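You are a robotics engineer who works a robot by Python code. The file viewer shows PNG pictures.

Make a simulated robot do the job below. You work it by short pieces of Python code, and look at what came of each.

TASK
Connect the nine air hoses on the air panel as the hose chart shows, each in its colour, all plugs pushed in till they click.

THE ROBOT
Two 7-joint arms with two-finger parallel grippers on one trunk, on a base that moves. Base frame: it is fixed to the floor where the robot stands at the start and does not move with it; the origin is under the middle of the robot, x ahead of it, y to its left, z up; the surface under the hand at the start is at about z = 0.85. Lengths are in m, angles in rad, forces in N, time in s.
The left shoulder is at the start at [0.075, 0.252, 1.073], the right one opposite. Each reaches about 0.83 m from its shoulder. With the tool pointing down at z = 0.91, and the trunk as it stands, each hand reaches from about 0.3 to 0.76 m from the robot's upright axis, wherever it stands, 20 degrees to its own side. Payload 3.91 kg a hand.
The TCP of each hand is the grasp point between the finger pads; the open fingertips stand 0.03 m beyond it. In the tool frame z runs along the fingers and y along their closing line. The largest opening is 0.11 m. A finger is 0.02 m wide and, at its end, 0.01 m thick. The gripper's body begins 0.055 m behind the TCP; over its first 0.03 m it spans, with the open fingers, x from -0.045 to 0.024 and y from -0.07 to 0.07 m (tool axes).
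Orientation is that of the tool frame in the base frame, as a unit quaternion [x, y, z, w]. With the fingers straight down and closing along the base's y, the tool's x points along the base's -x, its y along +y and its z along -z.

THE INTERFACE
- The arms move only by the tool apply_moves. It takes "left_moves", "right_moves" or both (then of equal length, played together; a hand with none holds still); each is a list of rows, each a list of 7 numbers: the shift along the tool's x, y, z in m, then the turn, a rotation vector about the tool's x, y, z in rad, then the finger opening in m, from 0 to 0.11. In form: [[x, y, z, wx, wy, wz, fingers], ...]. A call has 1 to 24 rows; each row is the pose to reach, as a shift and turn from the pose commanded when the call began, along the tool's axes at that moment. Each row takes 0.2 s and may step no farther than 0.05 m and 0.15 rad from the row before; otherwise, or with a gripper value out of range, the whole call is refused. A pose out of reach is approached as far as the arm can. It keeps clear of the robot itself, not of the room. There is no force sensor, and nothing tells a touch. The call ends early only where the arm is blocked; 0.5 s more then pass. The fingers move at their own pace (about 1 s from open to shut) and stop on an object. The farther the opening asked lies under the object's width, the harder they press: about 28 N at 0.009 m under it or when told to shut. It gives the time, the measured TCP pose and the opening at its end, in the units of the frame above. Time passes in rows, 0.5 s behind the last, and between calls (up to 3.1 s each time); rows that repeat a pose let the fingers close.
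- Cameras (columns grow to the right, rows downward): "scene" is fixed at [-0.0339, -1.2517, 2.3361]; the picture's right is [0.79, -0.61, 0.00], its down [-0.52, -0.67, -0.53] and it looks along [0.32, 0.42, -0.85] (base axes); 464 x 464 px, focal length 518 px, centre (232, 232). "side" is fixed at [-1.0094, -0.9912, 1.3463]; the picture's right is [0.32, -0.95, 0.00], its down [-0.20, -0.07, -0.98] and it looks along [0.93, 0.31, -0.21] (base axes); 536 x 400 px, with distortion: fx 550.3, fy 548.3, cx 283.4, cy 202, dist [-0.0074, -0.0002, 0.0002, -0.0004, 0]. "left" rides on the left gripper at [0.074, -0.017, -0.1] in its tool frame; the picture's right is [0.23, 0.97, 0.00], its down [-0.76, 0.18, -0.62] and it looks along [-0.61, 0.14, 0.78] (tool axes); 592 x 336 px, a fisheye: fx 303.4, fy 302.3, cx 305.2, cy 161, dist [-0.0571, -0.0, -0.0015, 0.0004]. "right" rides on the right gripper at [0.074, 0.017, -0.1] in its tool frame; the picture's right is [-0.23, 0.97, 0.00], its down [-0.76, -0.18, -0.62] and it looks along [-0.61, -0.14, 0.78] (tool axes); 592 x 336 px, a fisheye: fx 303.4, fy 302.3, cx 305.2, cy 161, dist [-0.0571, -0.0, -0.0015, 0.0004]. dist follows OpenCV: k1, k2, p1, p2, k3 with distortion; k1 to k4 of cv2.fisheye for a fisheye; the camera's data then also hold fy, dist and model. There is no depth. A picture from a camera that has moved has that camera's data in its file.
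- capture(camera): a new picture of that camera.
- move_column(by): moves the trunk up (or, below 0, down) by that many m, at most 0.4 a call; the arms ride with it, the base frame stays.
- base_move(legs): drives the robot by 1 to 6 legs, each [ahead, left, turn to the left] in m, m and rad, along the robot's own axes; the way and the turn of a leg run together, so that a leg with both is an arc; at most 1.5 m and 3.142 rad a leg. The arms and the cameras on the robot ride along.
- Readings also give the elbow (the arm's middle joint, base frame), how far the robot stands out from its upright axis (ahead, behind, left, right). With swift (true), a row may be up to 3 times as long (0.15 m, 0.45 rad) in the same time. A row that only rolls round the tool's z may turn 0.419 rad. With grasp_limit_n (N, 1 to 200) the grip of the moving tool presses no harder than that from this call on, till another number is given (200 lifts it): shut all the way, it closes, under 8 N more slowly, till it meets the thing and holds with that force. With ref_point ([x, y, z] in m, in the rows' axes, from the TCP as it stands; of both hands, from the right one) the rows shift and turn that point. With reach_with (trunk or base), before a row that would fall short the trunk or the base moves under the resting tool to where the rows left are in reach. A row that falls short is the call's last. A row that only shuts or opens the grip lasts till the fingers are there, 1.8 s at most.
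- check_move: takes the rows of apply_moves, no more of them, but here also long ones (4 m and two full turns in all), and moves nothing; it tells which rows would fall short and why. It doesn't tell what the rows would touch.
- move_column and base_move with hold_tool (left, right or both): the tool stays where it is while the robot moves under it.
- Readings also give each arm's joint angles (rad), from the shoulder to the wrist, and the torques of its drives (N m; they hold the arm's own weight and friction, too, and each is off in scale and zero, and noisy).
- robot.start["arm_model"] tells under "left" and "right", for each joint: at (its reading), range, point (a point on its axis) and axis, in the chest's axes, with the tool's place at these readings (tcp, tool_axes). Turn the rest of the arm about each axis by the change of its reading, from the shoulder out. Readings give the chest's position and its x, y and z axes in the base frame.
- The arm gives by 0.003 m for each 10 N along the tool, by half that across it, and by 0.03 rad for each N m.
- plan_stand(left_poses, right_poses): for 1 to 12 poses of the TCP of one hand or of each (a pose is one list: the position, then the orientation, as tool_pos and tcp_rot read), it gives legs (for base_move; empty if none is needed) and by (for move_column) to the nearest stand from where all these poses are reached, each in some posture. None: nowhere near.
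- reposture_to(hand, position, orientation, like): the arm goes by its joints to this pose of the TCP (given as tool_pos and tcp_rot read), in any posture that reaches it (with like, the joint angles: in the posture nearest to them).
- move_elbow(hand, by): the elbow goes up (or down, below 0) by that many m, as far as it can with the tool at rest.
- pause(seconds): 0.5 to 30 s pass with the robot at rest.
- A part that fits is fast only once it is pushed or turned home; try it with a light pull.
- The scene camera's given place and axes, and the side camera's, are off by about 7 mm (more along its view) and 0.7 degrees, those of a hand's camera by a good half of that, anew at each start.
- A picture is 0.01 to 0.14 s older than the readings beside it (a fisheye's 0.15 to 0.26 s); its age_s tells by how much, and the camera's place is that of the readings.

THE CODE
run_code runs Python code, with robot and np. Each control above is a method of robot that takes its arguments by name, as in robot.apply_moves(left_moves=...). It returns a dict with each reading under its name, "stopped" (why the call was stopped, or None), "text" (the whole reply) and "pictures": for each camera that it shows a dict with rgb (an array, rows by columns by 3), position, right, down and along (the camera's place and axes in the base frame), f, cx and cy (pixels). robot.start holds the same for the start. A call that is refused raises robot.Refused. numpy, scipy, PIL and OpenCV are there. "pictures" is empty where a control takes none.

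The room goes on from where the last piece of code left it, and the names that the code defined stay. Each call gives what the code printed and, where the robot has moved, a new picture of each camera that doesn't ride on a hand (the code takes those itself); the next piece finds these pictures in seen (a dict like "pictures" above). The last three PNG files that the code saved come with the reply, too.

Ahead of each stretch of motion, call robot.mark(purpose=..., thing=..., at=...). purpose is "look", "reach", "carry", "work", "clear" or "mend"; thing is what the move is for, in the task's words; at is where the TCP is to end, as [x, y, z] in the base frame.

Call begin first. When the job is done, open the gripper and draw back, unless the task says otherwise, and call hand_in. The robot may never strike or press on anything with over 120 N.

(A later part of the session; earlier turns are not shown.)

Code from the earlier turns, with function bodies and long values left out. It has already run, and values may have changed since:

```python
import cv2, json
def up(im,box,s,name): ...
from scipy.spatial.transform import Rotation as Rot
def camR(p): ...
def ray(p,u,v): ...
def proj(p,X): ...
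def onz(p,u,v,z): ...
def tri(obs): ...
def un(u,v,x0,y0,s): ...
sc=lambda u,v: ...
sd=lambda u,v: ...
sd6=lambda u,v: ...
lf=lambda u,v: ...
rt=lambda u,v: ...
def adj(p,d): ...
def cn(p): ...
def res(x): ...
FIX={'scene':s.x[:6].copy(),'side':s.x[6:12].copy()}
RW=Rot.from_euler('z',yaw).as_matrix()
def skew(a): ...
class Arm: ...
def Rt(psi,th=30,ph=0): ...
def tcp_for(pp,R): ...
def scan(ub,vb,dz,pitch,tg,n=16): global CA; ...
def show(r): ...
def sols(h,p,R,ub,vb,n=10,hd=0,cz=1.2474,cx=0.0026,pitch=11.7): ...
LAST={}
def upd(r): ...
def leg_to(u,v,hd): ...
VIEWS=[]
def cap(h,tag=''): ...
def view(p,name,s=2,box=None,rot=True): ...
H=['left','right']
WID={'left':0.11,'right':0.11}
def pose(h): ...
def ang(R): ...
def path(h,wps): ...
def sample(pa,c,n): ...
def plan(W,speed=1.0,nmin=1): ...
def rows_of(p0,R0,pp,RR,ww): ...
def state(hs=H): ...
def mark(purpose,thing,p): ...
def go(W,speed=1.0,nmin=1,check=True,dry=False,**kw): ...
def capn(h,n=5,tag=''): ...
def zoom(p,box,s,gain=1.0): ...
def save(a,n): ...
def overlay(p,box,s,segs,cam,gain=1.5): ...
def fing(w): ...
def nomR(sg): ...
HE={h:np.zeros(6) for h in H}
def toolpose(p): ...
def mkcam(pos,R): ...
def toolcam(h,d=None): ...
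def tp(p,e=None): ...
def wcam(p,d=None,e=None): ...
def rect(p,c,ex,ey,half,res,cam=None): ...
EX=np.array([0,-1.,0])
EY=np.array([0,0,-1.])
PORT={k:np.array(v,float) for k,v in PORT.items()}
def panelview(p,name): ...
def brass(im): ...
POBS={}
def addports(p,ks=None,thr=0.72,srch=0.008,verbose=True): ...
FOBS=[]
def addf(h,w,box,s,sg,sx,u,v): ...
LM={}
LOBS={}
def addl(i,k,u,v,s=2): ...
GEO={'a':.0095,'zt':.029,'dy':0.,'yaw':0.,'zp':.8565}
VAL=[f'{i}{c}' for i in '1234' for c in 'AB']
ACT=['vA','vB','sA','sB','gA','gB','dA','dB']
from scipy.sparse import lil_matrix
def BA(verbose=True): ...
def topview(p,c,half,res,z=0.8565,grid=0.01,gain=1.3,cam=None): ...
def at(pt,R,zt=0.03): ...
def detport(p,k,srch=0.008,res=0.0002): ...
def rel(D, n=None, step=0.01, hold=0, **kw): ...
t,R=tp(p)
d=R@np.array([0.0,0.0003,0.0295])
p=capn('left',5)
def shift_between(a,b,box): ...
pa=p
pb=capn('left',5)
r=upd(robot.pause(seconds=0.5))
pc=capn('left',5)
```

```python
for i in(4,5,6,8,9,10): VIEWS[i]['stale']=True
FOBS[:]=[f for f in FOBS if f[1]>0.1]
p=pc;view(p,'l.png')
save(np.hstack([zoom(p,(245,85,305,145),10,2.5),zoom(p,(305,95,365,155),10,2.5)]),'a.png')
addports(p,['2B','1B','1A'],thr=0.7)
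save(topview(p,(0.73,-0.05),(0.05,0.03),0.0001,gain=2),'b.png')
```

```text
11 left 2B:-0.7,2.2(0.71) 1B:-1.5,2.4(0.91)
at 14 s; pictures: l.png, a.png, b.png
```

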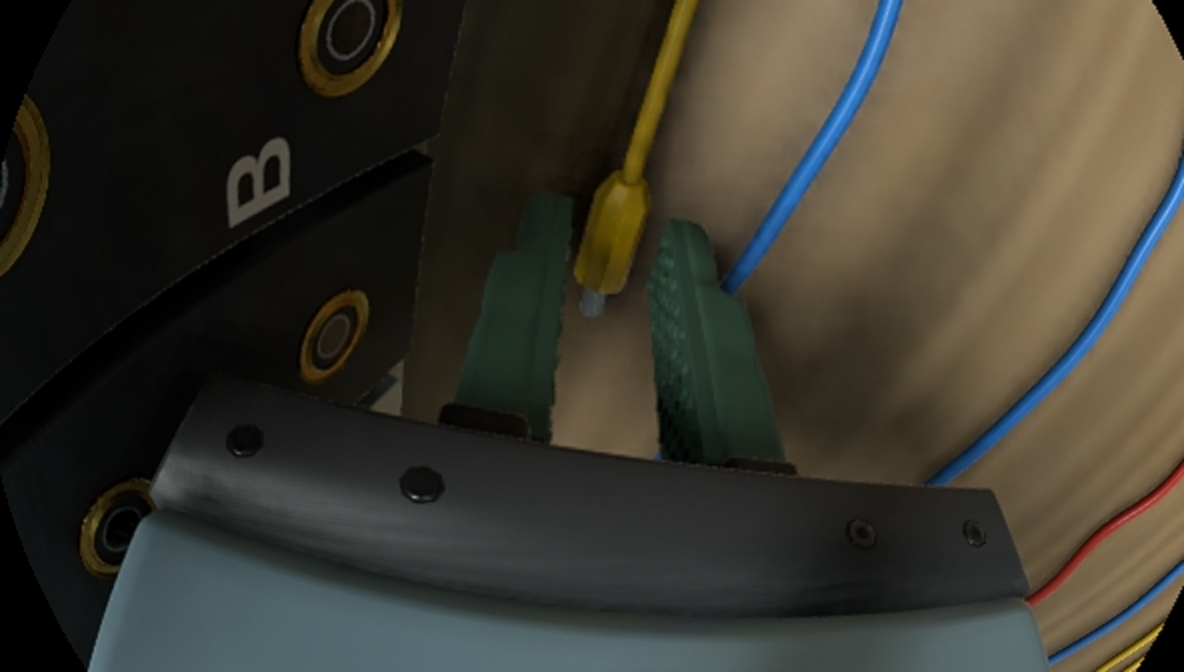

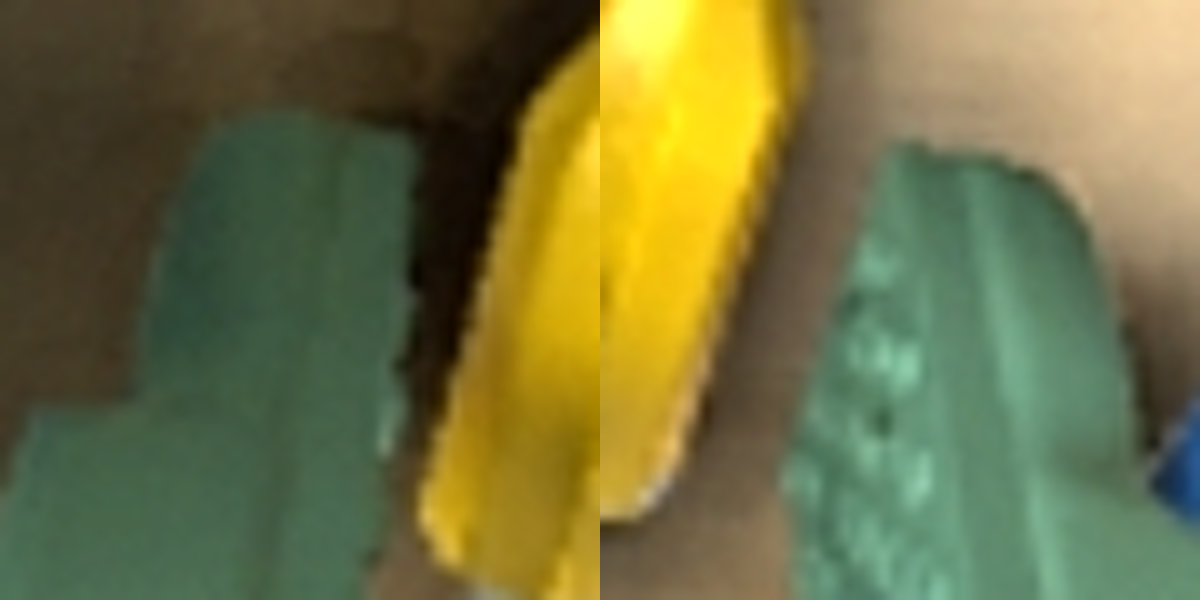

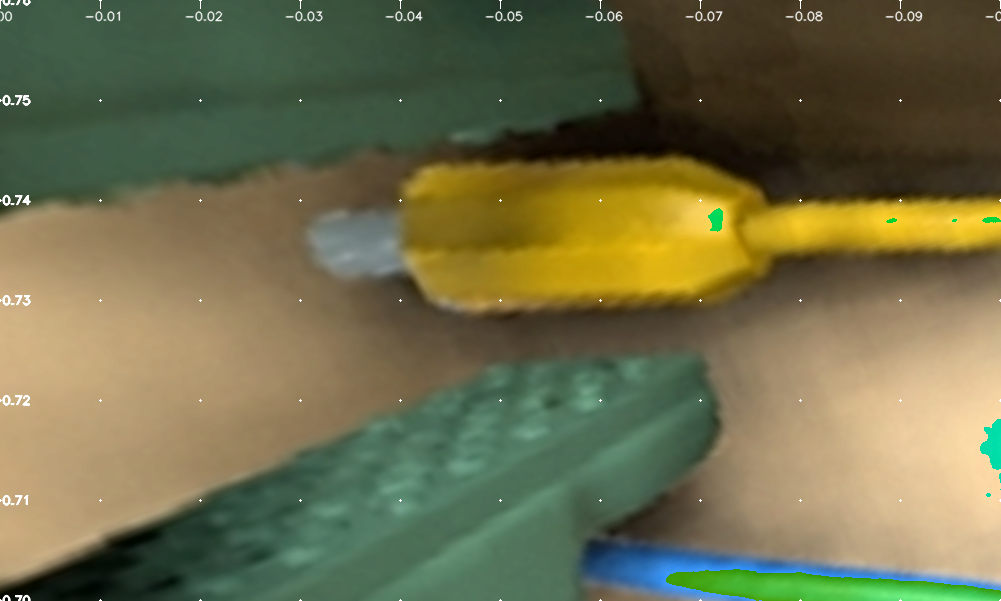

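```python
BASRC='''
def BA(verbose=True):
    vs=sorted({i for i,k in POBS}|{i for i,k in LOBS});pk=list(PORT);lk=list(LM);gk=list(GEO)
    x0=np.r_[HE['left'],HE['right'],[GEO[k] for k in gk],np.ravel([PORT[k] for k in pk]),np.ravel([LM[k] for k in lk]),np.ravel([VIEWS[i].get('e',np.zeros(6)) for i in vs])]
    byv={i:([k for j,k in POBS if j==i],[k for j,k in LOBS if j==i]) for i in vs}
    P0={k:PORT[k].copy() for k in pk}
    def unp(x):
        o=12;g=dict(zip(gk,x[o:o+len(gk)]));o+=len(gk);Pp=dict(zip(pk,x[o:o+3*len(pk)].reshape(-1,3)));o+=3*len(pk)
        L=dict(zip(lk,x[o:o+3*len(lk)].reshape(-1,3)));o+=3*len(lk);return {'left':x[:6],'right':x[6:12]},g,Pp,L,dict(zip(vs,x[o:].reshape(-1,6)))
    def vres(i,he,Pp,L,e):
        p=VIEWS[i];c=wcam(p,he[p['cam']],e);a,b=byv[i];r=[]
        if a: r.append(((proj(c,np.array([Pp[k] for k in a]))-np.array([POBS[(i,k)] for k in a]))/np.array([[np.hypot(0.3,0.05/np.linalg.norm(P0[k]-p['T'][0])*0.5)] for k in a])).ravel())
        if b: r.append(((proj(c,np.array([L[k] for k in b]))-np.array([LOBS[(i,k)] for k in b]))/1.0).ravel())
        s_=12 if p.get('stale') else (1 if 'tcp' in p else 1.6)
        r+=[e[:3]/(0.0006*s_),e[3:]/(0.0013*s_)];return np.concatenate(r)
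    def gres(he,g,Pp,L):
        r=[]
        for h in H: r+=[he[h][:3]/0.003,he[h][3:]/0.005]
        tcs={h:toolcam(h,he[h]) for h in H}
        for h,w,sg,sx,uv in FOBS: r.append((proj(tcs[h],[sx*g['a'],sg*(w/2+g['dy']),g['zt']])[0]-uv)/(0.5 if sx>0 else 1.0))
        r.append([(g['a']-.0095)/.001,(g['zt']-.0295)/.0007,g['dy']/.002])
        uu={k:Pp[k][0]-g['yaw']*(Pp[k][1]+.135) for k in pk};um=np.mean([uu[k] for k in VAL]);ua=np.mean([uu[k] for k in ACT])
        r.append([(uu[k]-um)/1e-4 for k in VAL]+[(uu[k]-ua)/1e-4 for k in ACT]+[(uu['P']-um)/.001,(uu['S']-um)/.002,(ua-um)/.002])
        r.append([(Pp[f'{i}A'][1]-Pp[f'{i}B'][1])/1e-4 for i in '1234']+[(Pp[f'{i}{c}'][2]-Pp[f'1{c}'][2])/1e-4 for i in '234' for c in 'AB']+[(Pp[c+'A'][2]-Pp[c+'B'][2])/1e-4 for c in 'vsgd']+[(Pp[c+'A'][1]-Pp[c+'B'][1]-Pp['sA'][1]+Pp['sB'][1])/2e-4 for c in 'vgd'])
        r.append([(Pp[f'{i}A'][1]-2*Pp[f'{i+1}A'][1]+Pp[f'{i+2}A'][1])/1e-4 for i in(1,2)])
        r.append(np.ravel([(Pp[k]-P0[k])/0.05 for k in pk]));r.append([(L[k][2]-g['zp'])/0.0003 for k in lk]);r.append([(g['zp']-.8565)/.003])
        return np.concatenate(r)
    def f(x):
        he,g,Pp,L,E=unp(x);return np.concatenate([gres(he,g,Pp,L)]+[vres(i,he,Pp,L,E[i]) for i in vs])
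    for i in vs: tp(VIEWS[i])
    he,g,Pp,L,E=unp(x0);ng=len(gres(he,g,Pp,L));ns=[len(vres(i,he,Pp,L,E[i])) for i in vs];ne=len(x0)-6*len(vs)
    Sp=lil_matrix((ng+sum(ns),len(x0)),dtype=int);Sp[:,:ne]=1;o=ng
    for j,n in enumerate(ns): Sp[o:o+n,ne+6*j:ne+6*j+6]=1;o+=n
    from scipy.optimize._numdiff import approx_derivative,group_columns
    grp=group_columns(Sp);x=x0.copy()
    for it in range(4):
        r=f(x);J=approx_derivative(f,x,method='2-point',abs_step=1e-6,f0=r,sparsity=(Sp,grp)).toarray()
        w=1/np.sqrt(1+(r/2.5)**2) if it else np.ones_like(r)
        A=J.T@(J*w[:,None]);x=x-np.linalg.solve(A+1e-6*np.eye(len(x)),J.T@(w*r))
    r=f(x);sig=np.sqrt(np.diag(np.linalg.inv(A+1e-6*np.eye(len(x)))))
    he,g,Pp,L,E=unp(x);HE.update({h:he[h].copy() for h in H});GEO.update(g);PORT.update({k:v.copy() for k,v in Pp.items()});LM.update({k:v.copy() for k,v in L.items()})
    for i in vs: VIEWS[i]['e']=E[i].copy()
    if verbose:
        print('rms',np.sqrt(np.mean(r**2)).round(2),'max',np.abs(r).max().round(1),{k:round(float(v),4) for k,v in GEO.items()})
        for j,h in enumerate(H): print(h,(HE[h]*1e3).round(1),'+-',(sig[6*j:6*j+6]*1e3).round(1))
        o=ng
        if verbose>1:
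            for i,n in zip(vs,ns): print(i,(E[i]*1e3).round(1),np.sqrt(np.mean(r[o:o+n]**2)).round(2));o+=n
            for k in pk: print(k,PORT[k],end='; ')
            print()
'''
exec(BASRC)
addf('left',.0218,(245,85),10,-1,1,422,135);addf('left',.0218,(305,95),10,1,1,290,140);addf('left',.0218,(305,95),10,1,-1,180,475)
LOBS[(11,'y4L')]=proj(wcam(p),[0.7366,-0.0585,0.8565])[0]
BA(2);print(LM['y4L'])
t,R=tp(p);print('plug in tool',R.T@(LM['y4L']-t),'tip',t+R@[0,0,.03])
```

```text
rms 0.33 max 2.1 {'a': 0.0098, 'zt': 0.0295, 'dy': 0.0006, 'yaw': 0.0071, 'zp': 0.8566}
left [ 0.6 -0.4  1.2  1.5 -0.5 -2.1] +- [0.5 0.3 0.9 2.  2.2 2. ]
right [-4.6  1.2 -2.9 -0.2 -5.4  4.8] +- [0.5 0.5 0.9 2.3 2.7 2. ]
0 [-0.6 -0.5  0.4 -1.6  0.3 -1.2] 0.34
1 [ 0.2 -0.2 -0.1 -0.6 -0.3  0.3] 0.5
2 [ 0.3  1.3  0.3  2.3 -0.8  0.5] 0.38
3 [ 0.3  0.3  0.1  0.2 -0.6 -0.3] 0.24
4 [-1.   0.6 -0.3  1.3  3.8 -2.9] 0.26
6 [-0.5  0.3  0.5  1.1 -2.3 -1.6] 0.2
8 [ 0.2 -0.8 -0.2  0.4 -1.1  0.3] 0.05
11 [-0.1 -0.3 -0.3  0.   0.   0. ] 0.23
1A [ 0.7582 -0.0635  0.9809]; 1B [ 0.7582 -0.0635  0.931 ]; 2A [ 0.7578 -0.1154  0.9809]; 2B [ 0.7578 -0.1153  0.931 ]; 3A [ 0.7574 -0.1672  0.9809]; 3B [ 0.7574 -0.1672  0.931 ]; 4A [ 0.7571 -0.2191  0.9809]; 4B [ 0.7571 -0.2191  0.931 ]; P [ 0.7586 -0.0117  0.9489]; vB [0.759  0.0991 0.9499]; vA [0.7594 0.1587 0.9499]; sA [ 0.7558 -0.3523  0.9504]; sB [ 0.7554 -0.412   0.9504]; gA [ 0.7558 -0.3424  1.1198]; gB [ 0.7554 -0.402   1.1198]; dB [0.759  0.0961 1.123 ]; dA [0.7594 0.1558 1.123 ]; S [ 0.7577 -0.1232  1.1211]; 
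[ 0.7363 -0.0588  0.8566]
plug in tool [-0.     -0.0001  0.0323] tip [ 0.7353 -0.0589  0.8587]
at 14 s; pictures: none, as the robot has not moved
```

```python
def look(h,n=5,pause=True):
    if pause: upd(robot.pause(seconds=0.5))
    if isinstance(h,str): return capn(h,n)
    return [capn(x,n) for x in h]
def grip(ws,**kw):
    r=upd(robot.apply_moves(**{h+'_moves':[[0,0,0,0,0,0,float(w)]] for h,w in ws.items()},**kw));WID.update(ws)
    print('grip',{h:LAST[h+'_width'] for h in ws},r['stopped']);return r
d=np.array([-0.0066,0,-0.0024])
mark('reach','innermost yellow hose plug',pose('left')[0]+d)
r=rel({'left':(d,(-0.006,0.122,0),0.017)},n=3)
grip({'left':0.0})
p=look('left');state(['left']);view(p,'l.png')
```

```text
left moved mm [-5.  -0.1 -1.9] asked [-6.6  0.  -2.4] rot mrad [ -6. 115.  -2.]
left [ 0.7178 -0.0594  0.8857] [ 84.1  28.6 -18.3] w 0.0169 q [ 1.56  0.16 -1.78  1.07 -1.91  1.12 -0.48] el [0.47 0.16 1.17] tq [18.07, -1.7, 6.18, -0.4, 0.32, 0.01, 0.01]
grip {'left': 0.0112} None
left [ 0.7174 -0.0592  0.8866] [ 84.   28.4 -18.5] w 0.0112 q [ 1.56  0.16 -1.78  1.07 -1.92  1.12 -0.48] el [0.47 0.16 1.17] tq [17.46, -1.15, 5.3, 0.07, 0.26, 0.07, 0.1]
at 16 s; pictures: scene, side, l.png
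```

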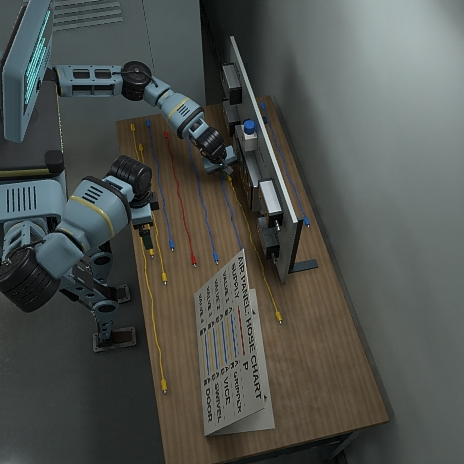

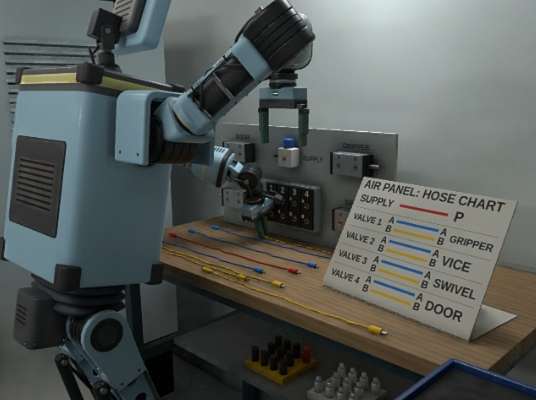

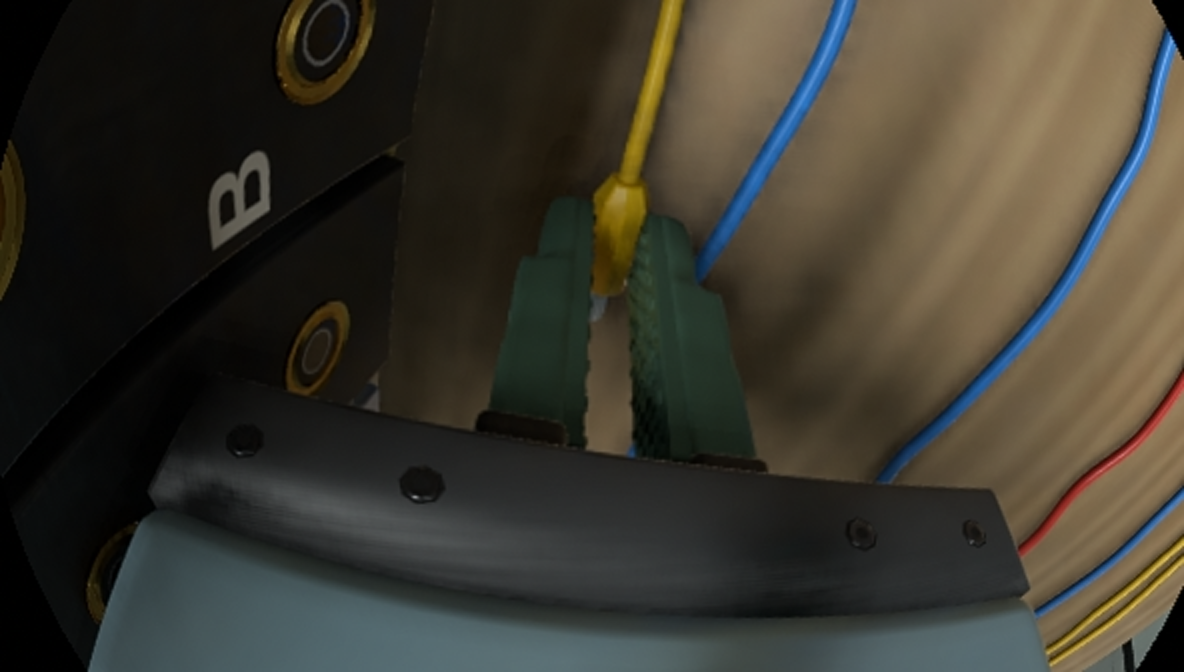

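```python
addports(p,['2B','1B'],thr=0.75)
mark('carry','yellow hose, out from under the panel',(0.57,-0.12,1.25))
r=go({'left':[((0.69,-0.065,0.94),Rt(90,0,-16)),((0.57,-0.12,1.25),Rt(80,15,-10))]},speed=0.7)
p=look('left');view(p,'l.png')
def fixcam(c):
    p=robot.capture(camera=c)['pictures'][c];q=adj(p,FIX[c])
    q['position']=q['position']@RW
    for k in('right','down','along'): q[k]=q[k]@RW
    return q
def fixed(n=4):
    out=[]
    for c in('scene','side'):
        qs=[fixcam(c) for i in range(n)];q=qs[0];q['rgb']=np.mean([x['rgb'] for x in qs],0).astype(np.uint8);out.append(q)
    return out
def showfixed():
    a,b=fixed();save(zoom(a,(110,70,330,400),3,1.2),'sc.png');save(zoom(b,(110,100,430,350),4,1.3),'sd.png');return a,b
fs=showfixed()
```

```text
12 left 1B:1.2,-0.4(0.88)
rows 15 t 19.5
left [ 0.5717 -0.1217  1.2502] [ 77.4  15.  -10. ] w 0.0 q [ 2.27  0.08 -1.63  1.44 -1.33  1.79 -0.41] el [0.44 0.13 1.4 ] tq [16.38, 3.07, 7.11, -4.04, -0.36, 0.19, 0.14]
at 20 s; pictures: scene, side, l.png, sc.png, sd.png
```

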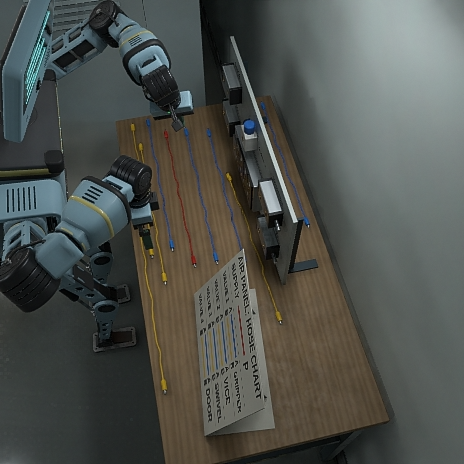

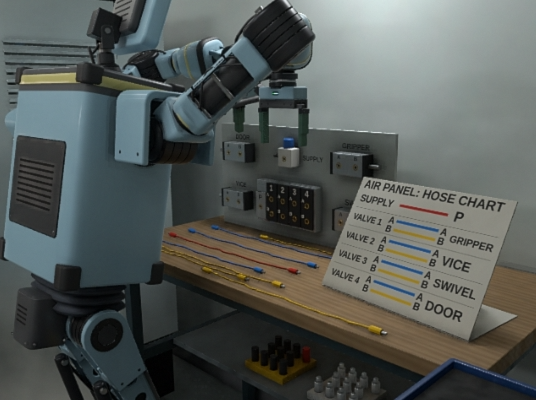

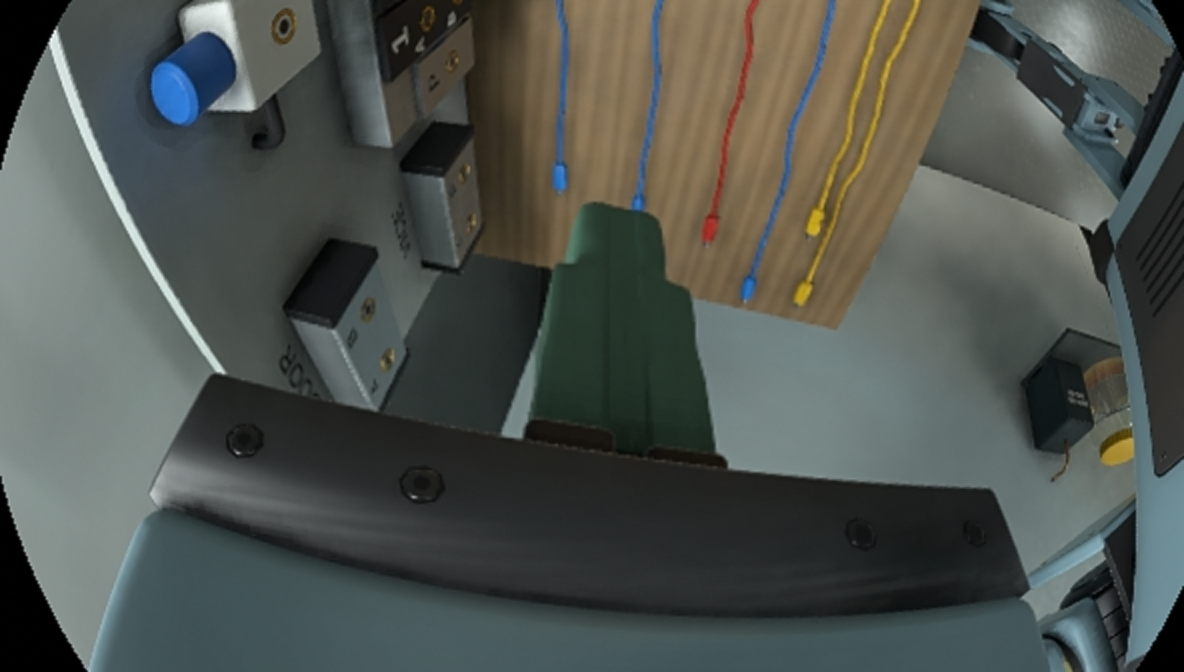

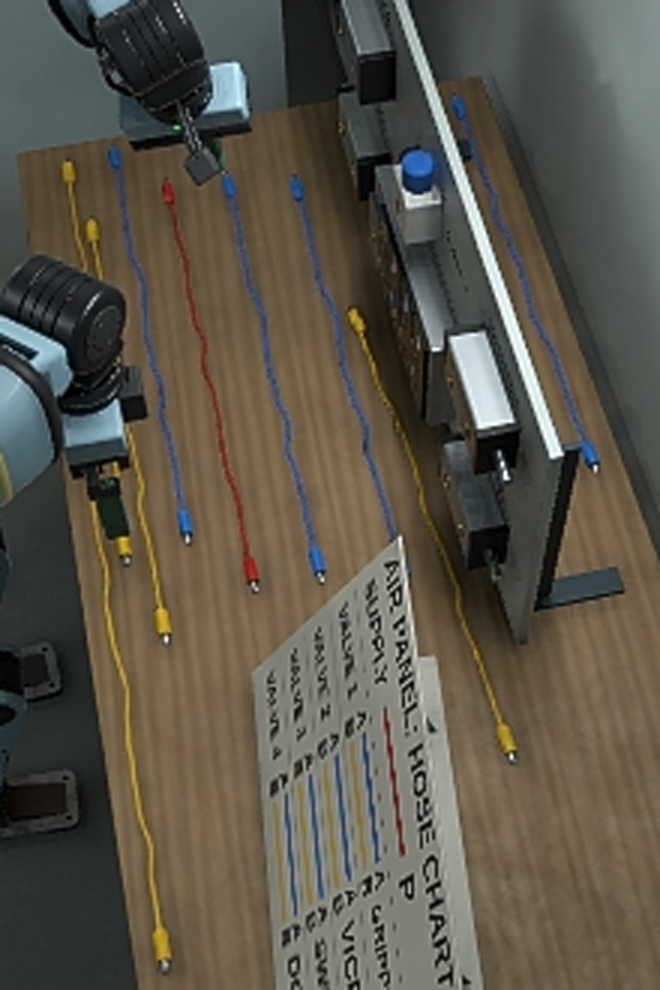

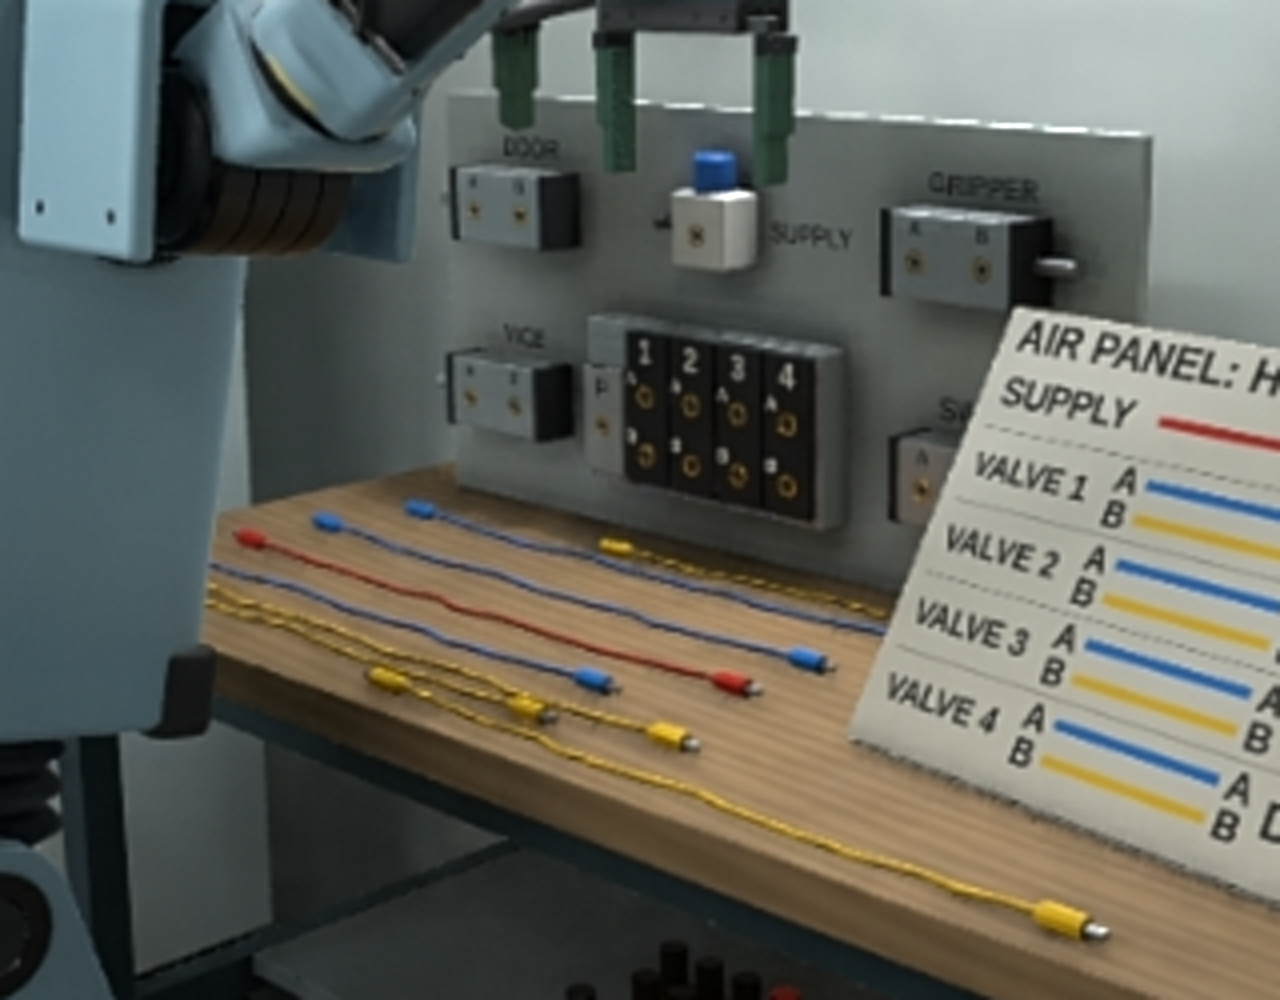

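```python
addports(p,['S','dA','dB','vA','vB','P','1A','1B'],thr=0.7)
for k,u,v in [('b3L',560.5,177),('rL',710,229),('b1L',749,288),('y3L',816,222),('y2L',804,293)]: addl(p['id'],k,u,v)
BA(2)
a,b=fs
print(onz(a,*un(356,320,110,70,3),0.8566),onz(b,*un(616,546,110,100,4),0.8566))
print(onz(a,*un(297,188,110,70,3),0.8566),LM['b3L'])
pr=capn('right',5);view(pr,'r.png');save(topview(pr,(0.72,-0.1),(0.12,0.06),0.00025),'a.png')
```

```text
13 left S:0.0,-0.3(0.95) dB:-8.1,-3.7(0.76) P:0.4,-0.6(0.75)
rms 0.32 max 2.2 {'a': 0.0098, 'zt': 0.0295, 'dy': 0.0006, 'yaw': 0.0069, 'zp': 0.8568}
left [ 0.7 -0.3  1.2  1.7 -0.4 -2.1] +- [0.5 0.3 0.8 1.5 1.7 1.9]
right [-4.6  1.2 -2.9 -0.4 -5.3  4.5] +- [0.5 0.4 0.9 2.2 2.6 2. ]
0 [-0.7 -0.5  0.4 -1.4  0.3 -1. ] 0.35
1 [ 0.1 -0.2 -0.1 -0.7 -0.3  0.4] 0.52
2 [ 0.3  1.4  0.3  2.4 -0.8  0.8] 0.4
3 [ 0.3  0.3  0.1  0.3 -0.6 -0.3] 0.24
4 [-1.1  0.7 -0.2  1.5  4.  -2.6] 0.25
6 [-0.7  0.3  0.7  1.4 -1.5 -1.2] 0.2
8 [-0.1 -0.6 -0.   0.4 -1.3  0.4] 0.05
11 [-0.3 -0.1 -0.2 -0.  -0.1  0. ] 0.23
12 [ 0.2 -0.2 -0.1  0.1  0.1 -0. ] 0.22
13 [ 0.1  0.1 -0.  -0.  -0.1 -0.2] 0.2
1A [ 0.7578 -0.0634  0.9811]; 1B [ 0.7579 -0.0634  0.9312]; 2A [ 0.7575 -0.1153  0.9811]; 2B [ 0.7575 -0.1152  0.9312]; 3A [ 0.7571 -0.1671  0.9811]; 3B [ 0.7571 -0.1671  0.9312]; 4A [ 0.7568 -0.2189  0.9811]; 4B [ 0.7568 -0.219   0.9312]; P [ 0.7584 -0.0116  0.9491]; vB [0.7586 0.099  0.9501]; vA [0.759  0.1587 0.9501]; sA [ 0.7555 -0.3521  0.9506]; sB [ 0.7551 -0.4117  0.9506]; gA [ 0.7555 -0.3421  1.1199]; gB [ 0.7551 -0.4017  1.1199]; dB [0.7585 0.0871 1.12  ]; dA [0.7589 0.1467 1.12  ]; S [ 0.7577 -0.1232  1.121 ]; 
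[ 0.7229 -0.0561  0.8566] [ 0.7324 -0.0502  0.8566]
[0.6962 0.1629 0.8566] [0.699  0.1605 0.8568]
at 20 s; pictures: r.png, a.png
```

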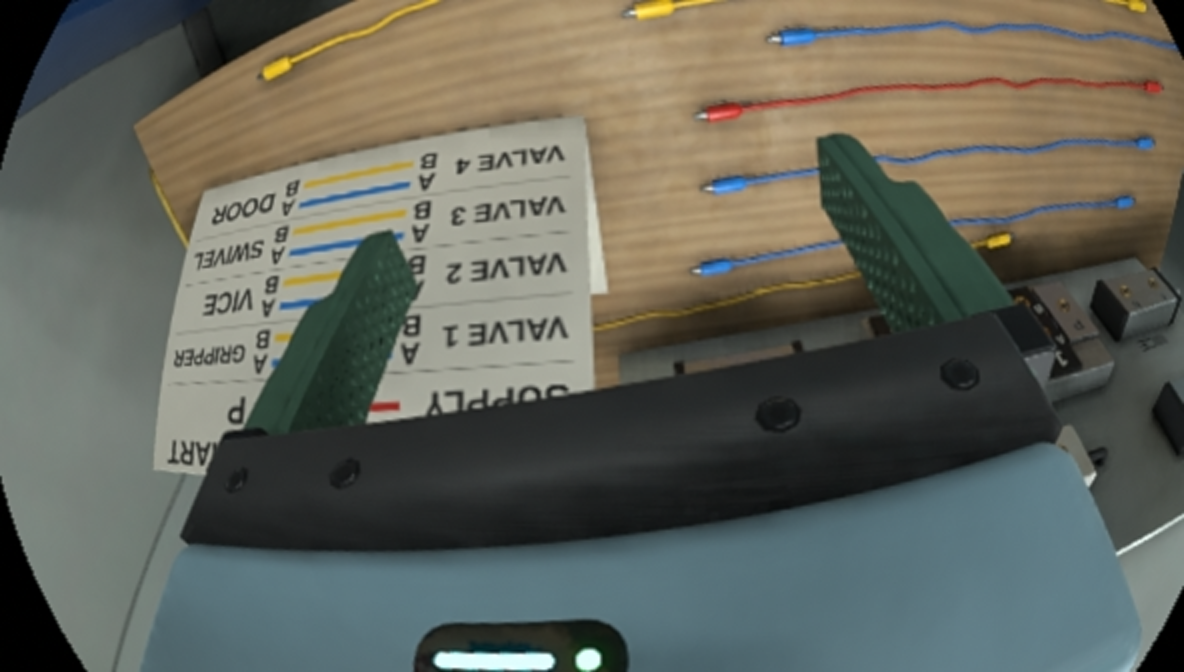

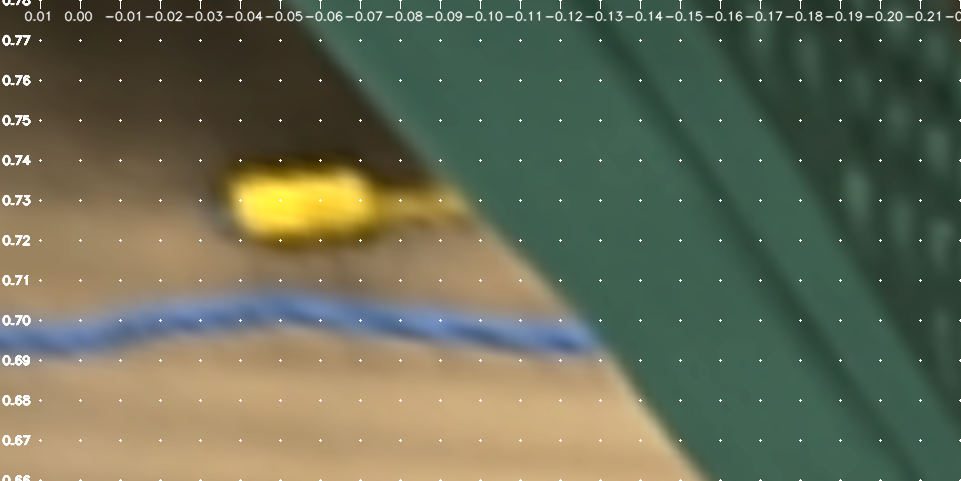

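```python
Rg=Rt(91,0,-17);tg_=at((0.727,-0.060,0.8566),Rg,0.055)
mark('mend','slipped yellow plug',tg_)
r=go({'left':[(at((0.727,-0.060,0.8566),Rg,0.16),Rg,0.021),(tg_,Rg,0.021)]})
p=look('left');view(p,'l.png');state(['left'])
save(topview(p,(0.725,-0.05),(0.05,0.03),0.0001,gain=1.6),'b.png')
addports(p,['2A','2B','1B','1A'],thr=0.8)
```

```text
rows 10 t 22.4
left [ 0.7139 -0.0564  0.909 ] [ 81.3  28.4 -19.5] w 0.0211 q [ 1.67  0.18 -1.91  1.18 -1.82  1.06 -0.44] el [0.47 0.17 1.2 ] tq [19.9, 0.18, 6.94, -1.31, -0.32, -0.2, 0.11]
left [ 0.7137 -0.0563  0.9087] [ 81.3  28.4 -19.5] w 0.0211 q [ 1.67  0.18 -1.91  1.18 -1.82  1.06 -0.44] el [0.47 0.16 1.2 ] tq [20.45, -1.1, 6.57, -1.11, -0.23, -0.16, 0.06]
15 left 2A:0.0,0.7(0.95) 1B:0.0,0.7(0.95)
at 23 s; pictures: scene, side, l.png, b.png
```

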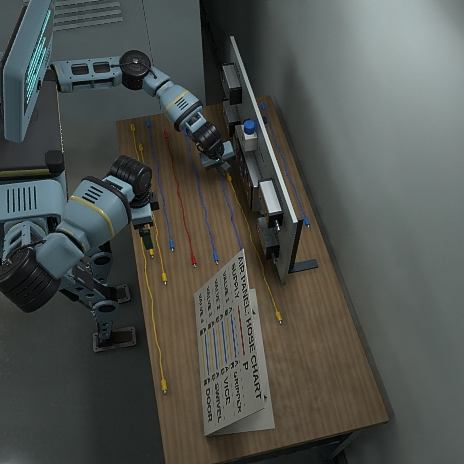

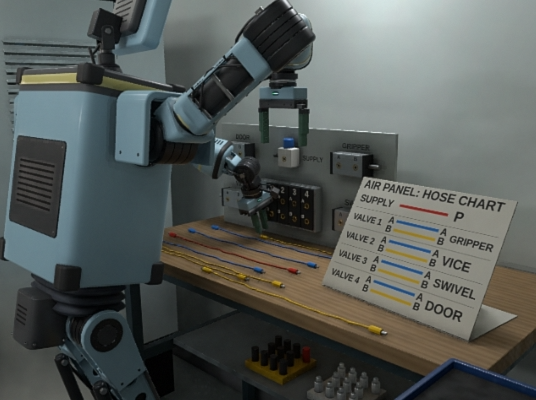

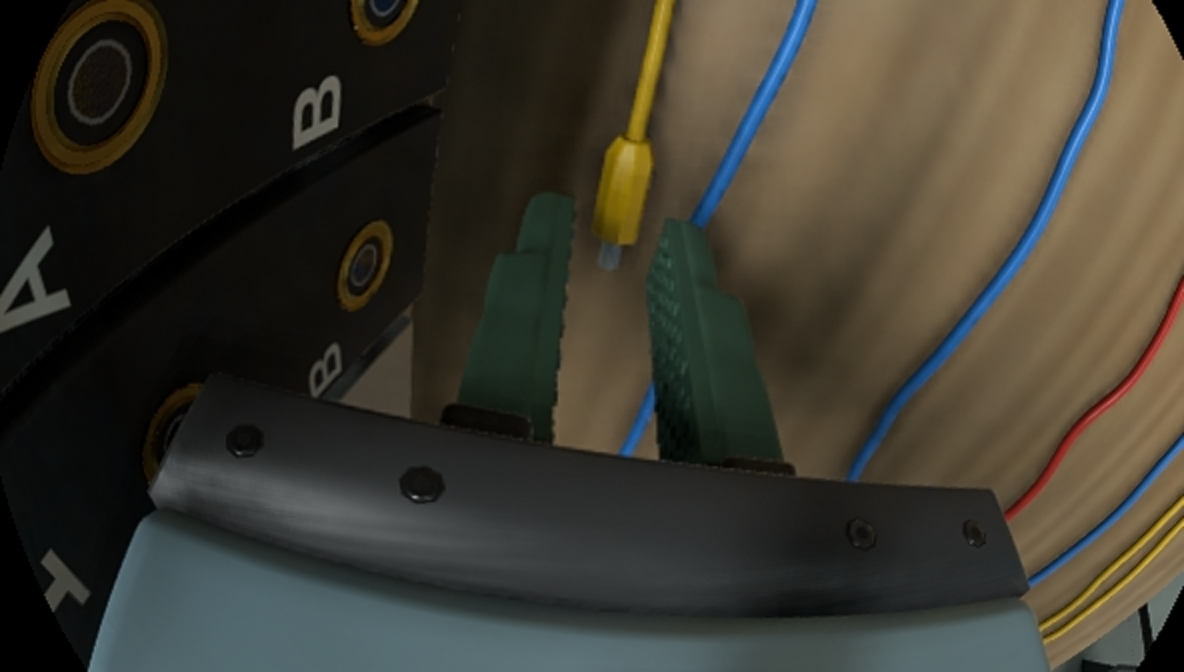

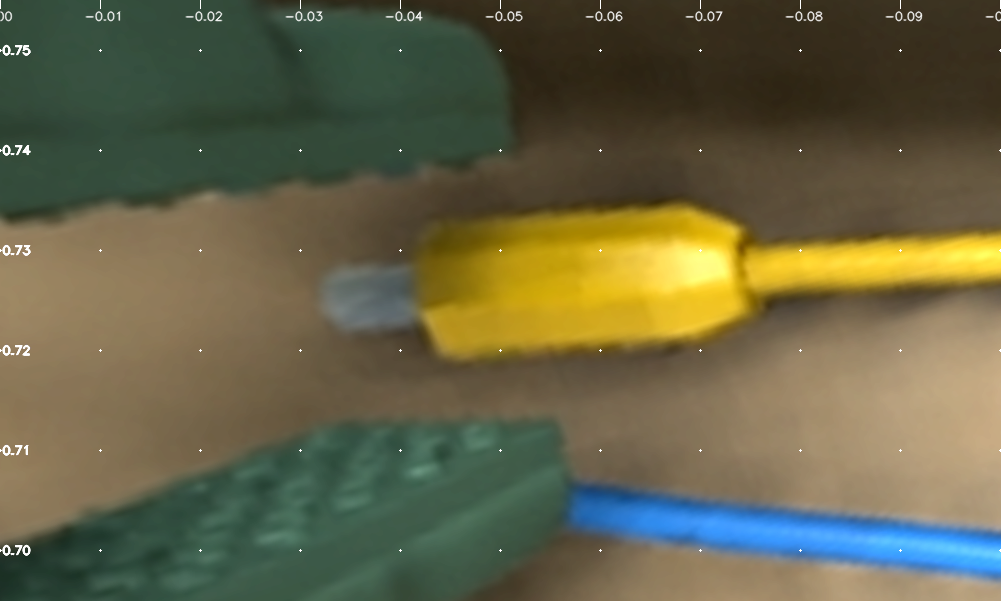

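```python
ZT=0.850
def cornerpose(uv,R,w,dz=0.0):
    # TCP so that the midpoint of the two rear tip corners is over uv and the lowest finger corner is dz over the table
    c=R@np.array([0.01,0,0.03]);low=min((R@np.array([x,y,0.03]))[2] for x in(-.01,.01) for y in(-w/2-.01,w/2+.01))
    return np.array([uv[0]-c[0],uv[1]-c[1],ZT+dz-low])
R1=Rt(92,0,-17);w1=cornerpose((0.7275,-0.069),R1,0.021,-0.0003)
mark('mend','slipped yellow plug',w1)
r=go({'left':[(w1,R1,0.021)]},speed=0.25);print(w1)
wp=[]
for u,v,th,ph in [(0.715,-0.069,5,-12),(0.705,-0.068,17,-8),(0.697,-0.067,30,-3)]:
    R=Rt(92,th,ph);wp.append((cornerpose((u,v),R,0.018,-0.0003),R,0.018))
mark('mend','slipped yellow plug',wp[-1][0])
r=go({'left':wp},speed=0.5);print(wp[-1][0])
p=look('left');view(p,'l.png');state(['left'])
save(topview(p,(0.70,-0.05),(0.05,0.03),0.0001,gain=1.3),'b.png')
```

```text
rows 3 t 23.9
left [ 0.717  -0.0593  0.8882] [ 82.5  28.4 -19.4] w 0.0204 q [ 1.63  0.14 -1.92  1.1  -1.82  1.04 -0.45] el [0.47 0.15 1.18] tq [15.56, -1.13, 4.3, 0.1, 0.29, -0.53, 0.21]
[ 0.7184 -0.0593  0.8844]
CHECK left hand would fall short: row 8 (row 8: the arm is stretched; short by 0.003 m and 0.087 rad; the last pose is in reach with the trunk moved by -0.1 m; with reach_with the robot looks for a place from which the rows are in reach)
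Traceback (most recent call last):
  File "code31", line 14, in <module>
    r=go({'left':wp},speed=0.5);print(wp[-1][0])
  File "code12", line 8, in go
    if 'short' in c['text']: print('CHECK',c['text']);raise RuntimeError('check')
                                                      ^^^^^^^^^^^^^^^^^^^^^^^^^^^
RuntimeError: check
at 24 s; pictures: scene, side
```

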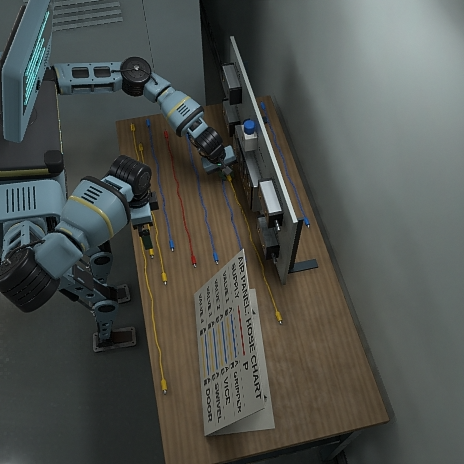

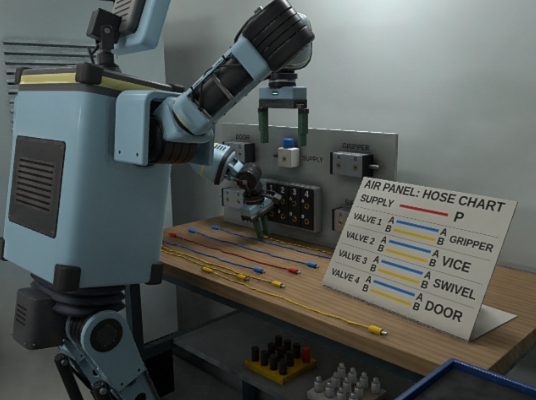

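```python
p=look('left');state(['left']);save(zoom(p,(240,60,400,190),7,1.5),'a.png')
t,R=tp(p);print(t,ang(R))
save(topview(p,(0.72,-0.05),(0.05,0.03),0.0001,gain=1.6),'b.png')
addports(p,['2A','2B','1B','1A'],thr=0.8)
```

```text
left [ 0.717  -0.0594  0.8882] [ 82.5  28.4 -19.2] w 0.0204 q [ 1.63  0.14 -1.91  1.1  -1.82  1.04 -0.45] el [0.47 0.15 1.18] tq [15.36, -1.7, 4.19, -0.69, 0.17, -0.45, 0.24]
[ 0.7175 -0.059   0.8885] [ 82.5  28.4 -19.3]
16 left 1B:0.2,1.5(0.90)
at 24 s; pictures: scene, side, a.png, b.png
```

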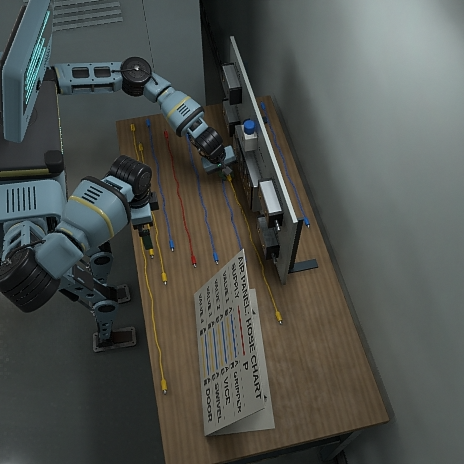

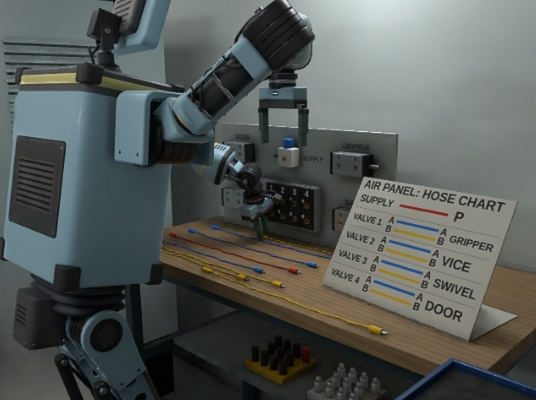

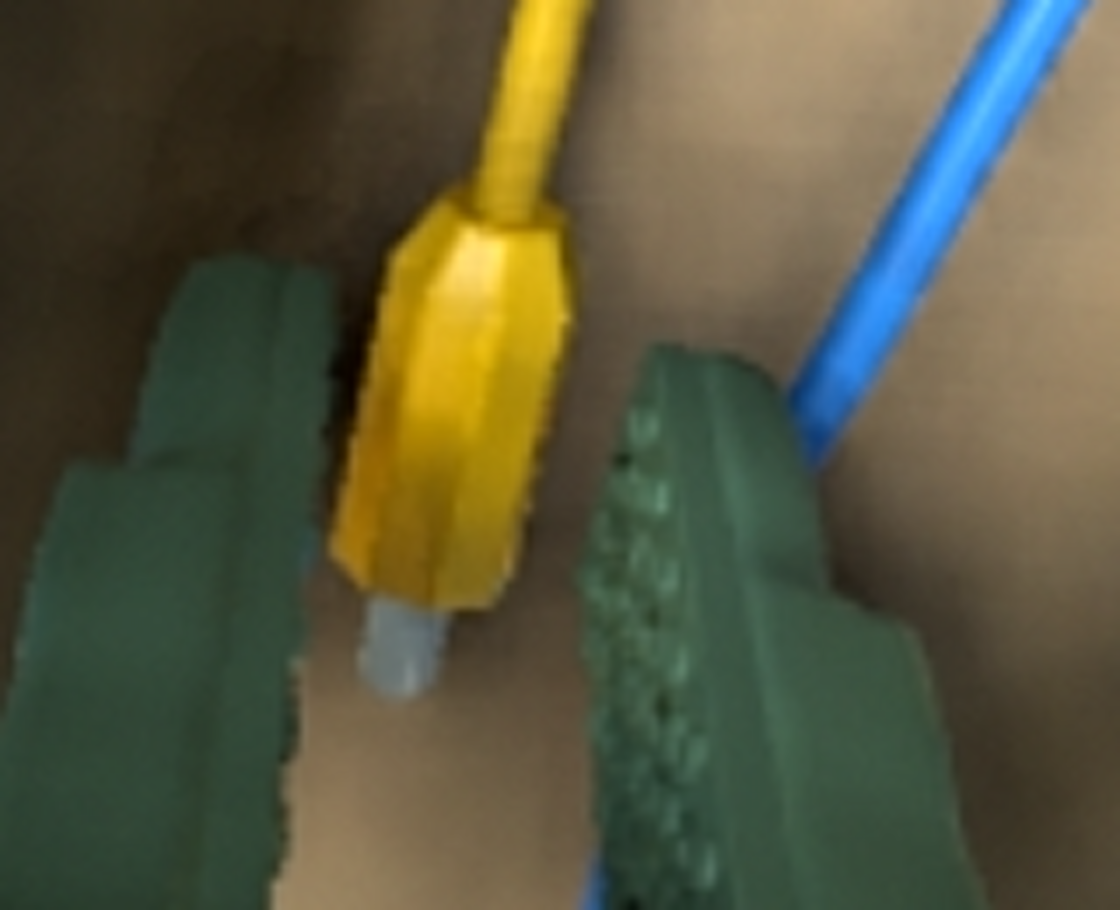

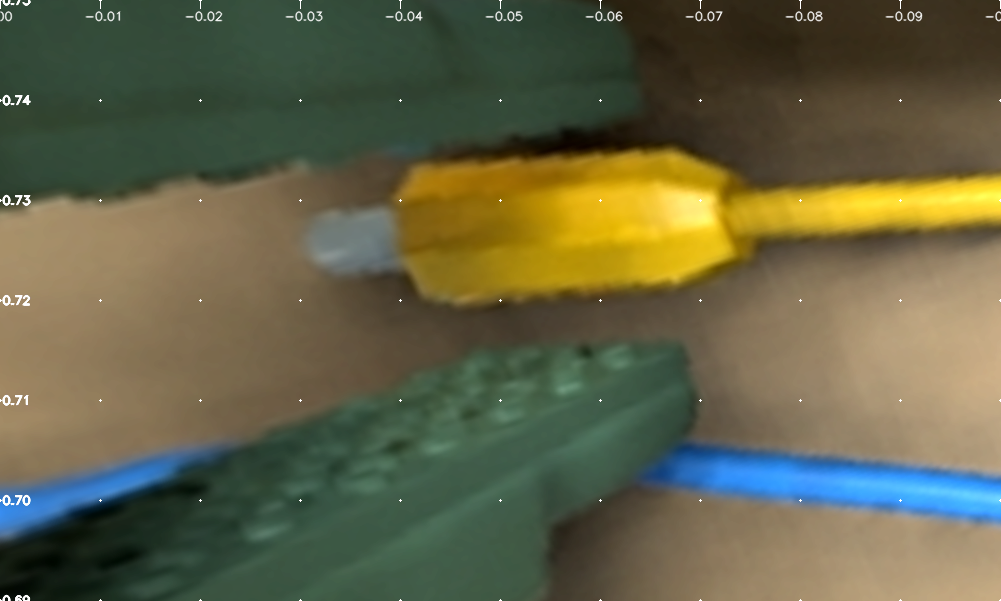

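```python
CMD={'left':(w1.copy(),R1.copy()),'right':pose('right')}
FRM=['meas']
def basepose(h): return CMD[h] if FRM[0]=='cmd' else pose(h)
def path(h,wps):
    p0,R0=basepose(h);ps=[p0];Rs=[R0];ws=[WID[h]]
    for w in wps:
        ps.append(np.array(w[0],float) if w[0] is not None else ps[-1]);Rs.append(w[1] if len(w)>1 and w[1] is not None else Rs[-1]);ws.append(w[2] if len(w)>2 and w[2] is not None else ws[-1])
    c=[max(np.linalg.norm(ps[i+1]-ps[i])/0.05,Rot.from_matrix(Rs[i].T@Rs[i+1]).magnitude()/0.15,0.4) for i in range(len(ps)-1)]
    return np.array(ps),Rs,np.array(ws),np.array(c)
def go(W,speed=1.0,nmin=1,check=True,dry=False,frm='meas',**kw):
    FRM[0]=frm;pas,S,n=plan(W,speed,nmin)
    if check or dry:
        idx=np.unique(np.linspace(0,n-1,min(n,24)).round().astype(int))
        c=robot.check_move(**{h+'_moves':rows_of(pas[h][0][0],pas[h][1][0],*[a[idx] for a in S[h]]) for h in S})
        if dry: print(n,c['text']);return c
        if 'short' in c['text']: print('CHECK',c['text']);raise RuntimeError('check')
    i=0;base={h:(pas[h][0][0],pas[h][1][0]) for h in S}
    while i<n:
        j=min(n,i+24)
        r=upd(robot.apply_moves(**{h+'_moves':rows_of(*base[h],*[a[i:j] for a in S[h]]) for h in S},**kw))
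        for h in S: WID[h]=float(S[h][2][j-1]);base[h]=(S[h][0][j-1],S[h][1][j-1]);CMD[h]=base[h]
        if r['stopped']: print('STOPPED',r['stopped']);state(list(S));raise RuntimeError('stopped')
        i=j
    print('rows',n,'t',LAST['time']);state(list(S));return r
def state(hs=H):
    for h in hs:
        p,R=pose(h);print(h,p,ang(R),'err',((p-CMD[h][0])*1e3).round(1),(Rot.from_matrix(R@CMD[h][1].T).as_rotvec()*1e3).round(0),'w',LAST[h+'_width'],'q',np.round(LAST[h+'_joint angles'],2),'el',(np.array(LAST[h+'_elbow'])@RW).round(2),'tq',LAST[h+'_joint torques'])
def rel(D,n=None,step=0.01,hold=0,**kw):
    n=n or max(1,int(np.ceil(max(np.linalg.norm(d[0]) for d in D.values())/step)))
    A={}
    for h,d in D.items():
        p0,R0=CMD[h];rv=np.zeros(3) if len(d)<2 or d[1] is None else np.array(d[1],float);w=WID[h] if len(d)<3 or d[2] is None else d[2]
        fr=[(i+1)/n for i in range(n)]+[1]*hold
        A[h+'_moves']=[[*map(float,R0.T@np.array(d[0])*f),*map(float,R0.T@rv*f),float(w)] for f in fr];WID[h]=w
        CMD[h]=(p0+np.array(d[0]),Rot.from_rotvec(rv).as_matrix()@R0)
    b={h:pose(h) for h in D};r=upd(robot.apply_moves(**A,**kw))
    for h in D: print(h,'moved mm',((pose(h)[0]-b[h][0])*1e3).round(1),'asked',(np.array(D[h][0])*1e3).round(1))
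    if r['stopped']: print('STOPPED',r['stopped'])
    state(list(D));return r
mark('mend','slipped yellow plug',w1)
r=rel({'left':((0.001,0,0.0005),None,0.0165)},n=1,hold=1)
```

```text
left moved mm [ 0.1 -0.  -0.3] asked [1.  0.  0.5]
left [ 0.7172 -0.0594  0.8879] [ 82.9  28.6 -19.2] err [-2.2 -0.1  3. ] [-0.  5.  6.] w 0.0169 q [ 1.63  0.14 -1.91  1.09 -1.82  1.04 -0.44] el [0.47 0.15 1.18] tq [17.48, -1.8, 5.3, -1.66, -0.25, -0.76, 0.17]
at 25 s; pictures: scene, side
```

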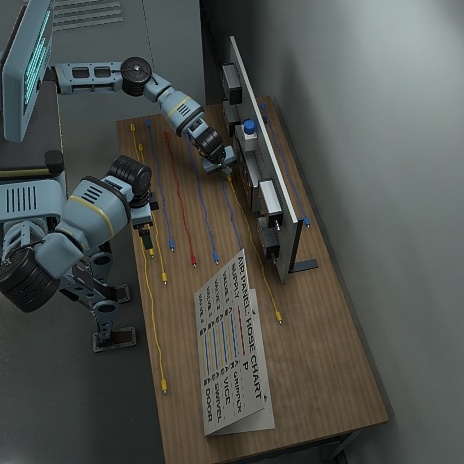

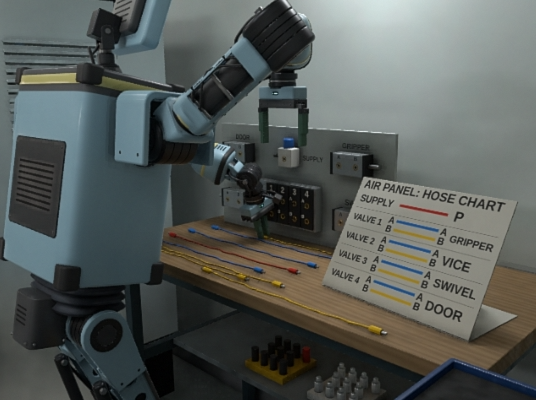

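```python
p2=look('left');state(['left']);save(np.hstack([zoom(q,(280,70,390,180),5,1.5) for q in(p,p2)]),'a.png')
save(topview(p2,(0.72,-0.05),(0.05,0.03),0.0001,gain=1.6),'b.png')
addports(p2,['1B'],thr=0.8)
for i in(11,12,16,17):
    q=VIEWS[i];t,R=q['T'];w=q['w'];print(i,t,q['tcp'][0],w,[ (t+R@np.array([x,w/2+.01,.03]))[2].round(4) for x in(-.01,.01)])
```

```text
left [ 0.7172 -0.0595  0.8879] [ 82.9  28.6 -19.2] err [-2.2 -0.2  3. ] [-0.  5.  6.] w 0.0169 q [ 1.63  0.14 -1.91  1.09 -1.82  1.04 -0.44] el [0.47 0.15 1.18] tq [17.86, -1.13, 5.66, -1.86, -0.23, -0.76, 0.21]
17 left 1B:1.3,-0.0(0.93)
11 [ 0.7238 -0.0593  0.8867] [ 0.7228 -0.0593  0.8876] 0.0216 [np.float64(0.8509), np.float64(0.8509)]
12 [ 0.7179 -0.059   0.8864] [ 0.7174 -0.0592  0.8866] 0.0112 [np.float64(0.8533), np.float64(0.8533)]
16 [ 0.7175 -0.059   0.8885] [ 0.717  -0.0594  0.8882] 0.0204 [np.float64(0.854), np.float64(0.8539)]
17 [ 0.7168 -0.0591  0.8877] [ 0.7172 -0.0595  0.8879] 0.0169 [np.float64(0.8537), np.float64(0.8537)]
at 26 s; pictures: scene, side, a.png, b.png
```

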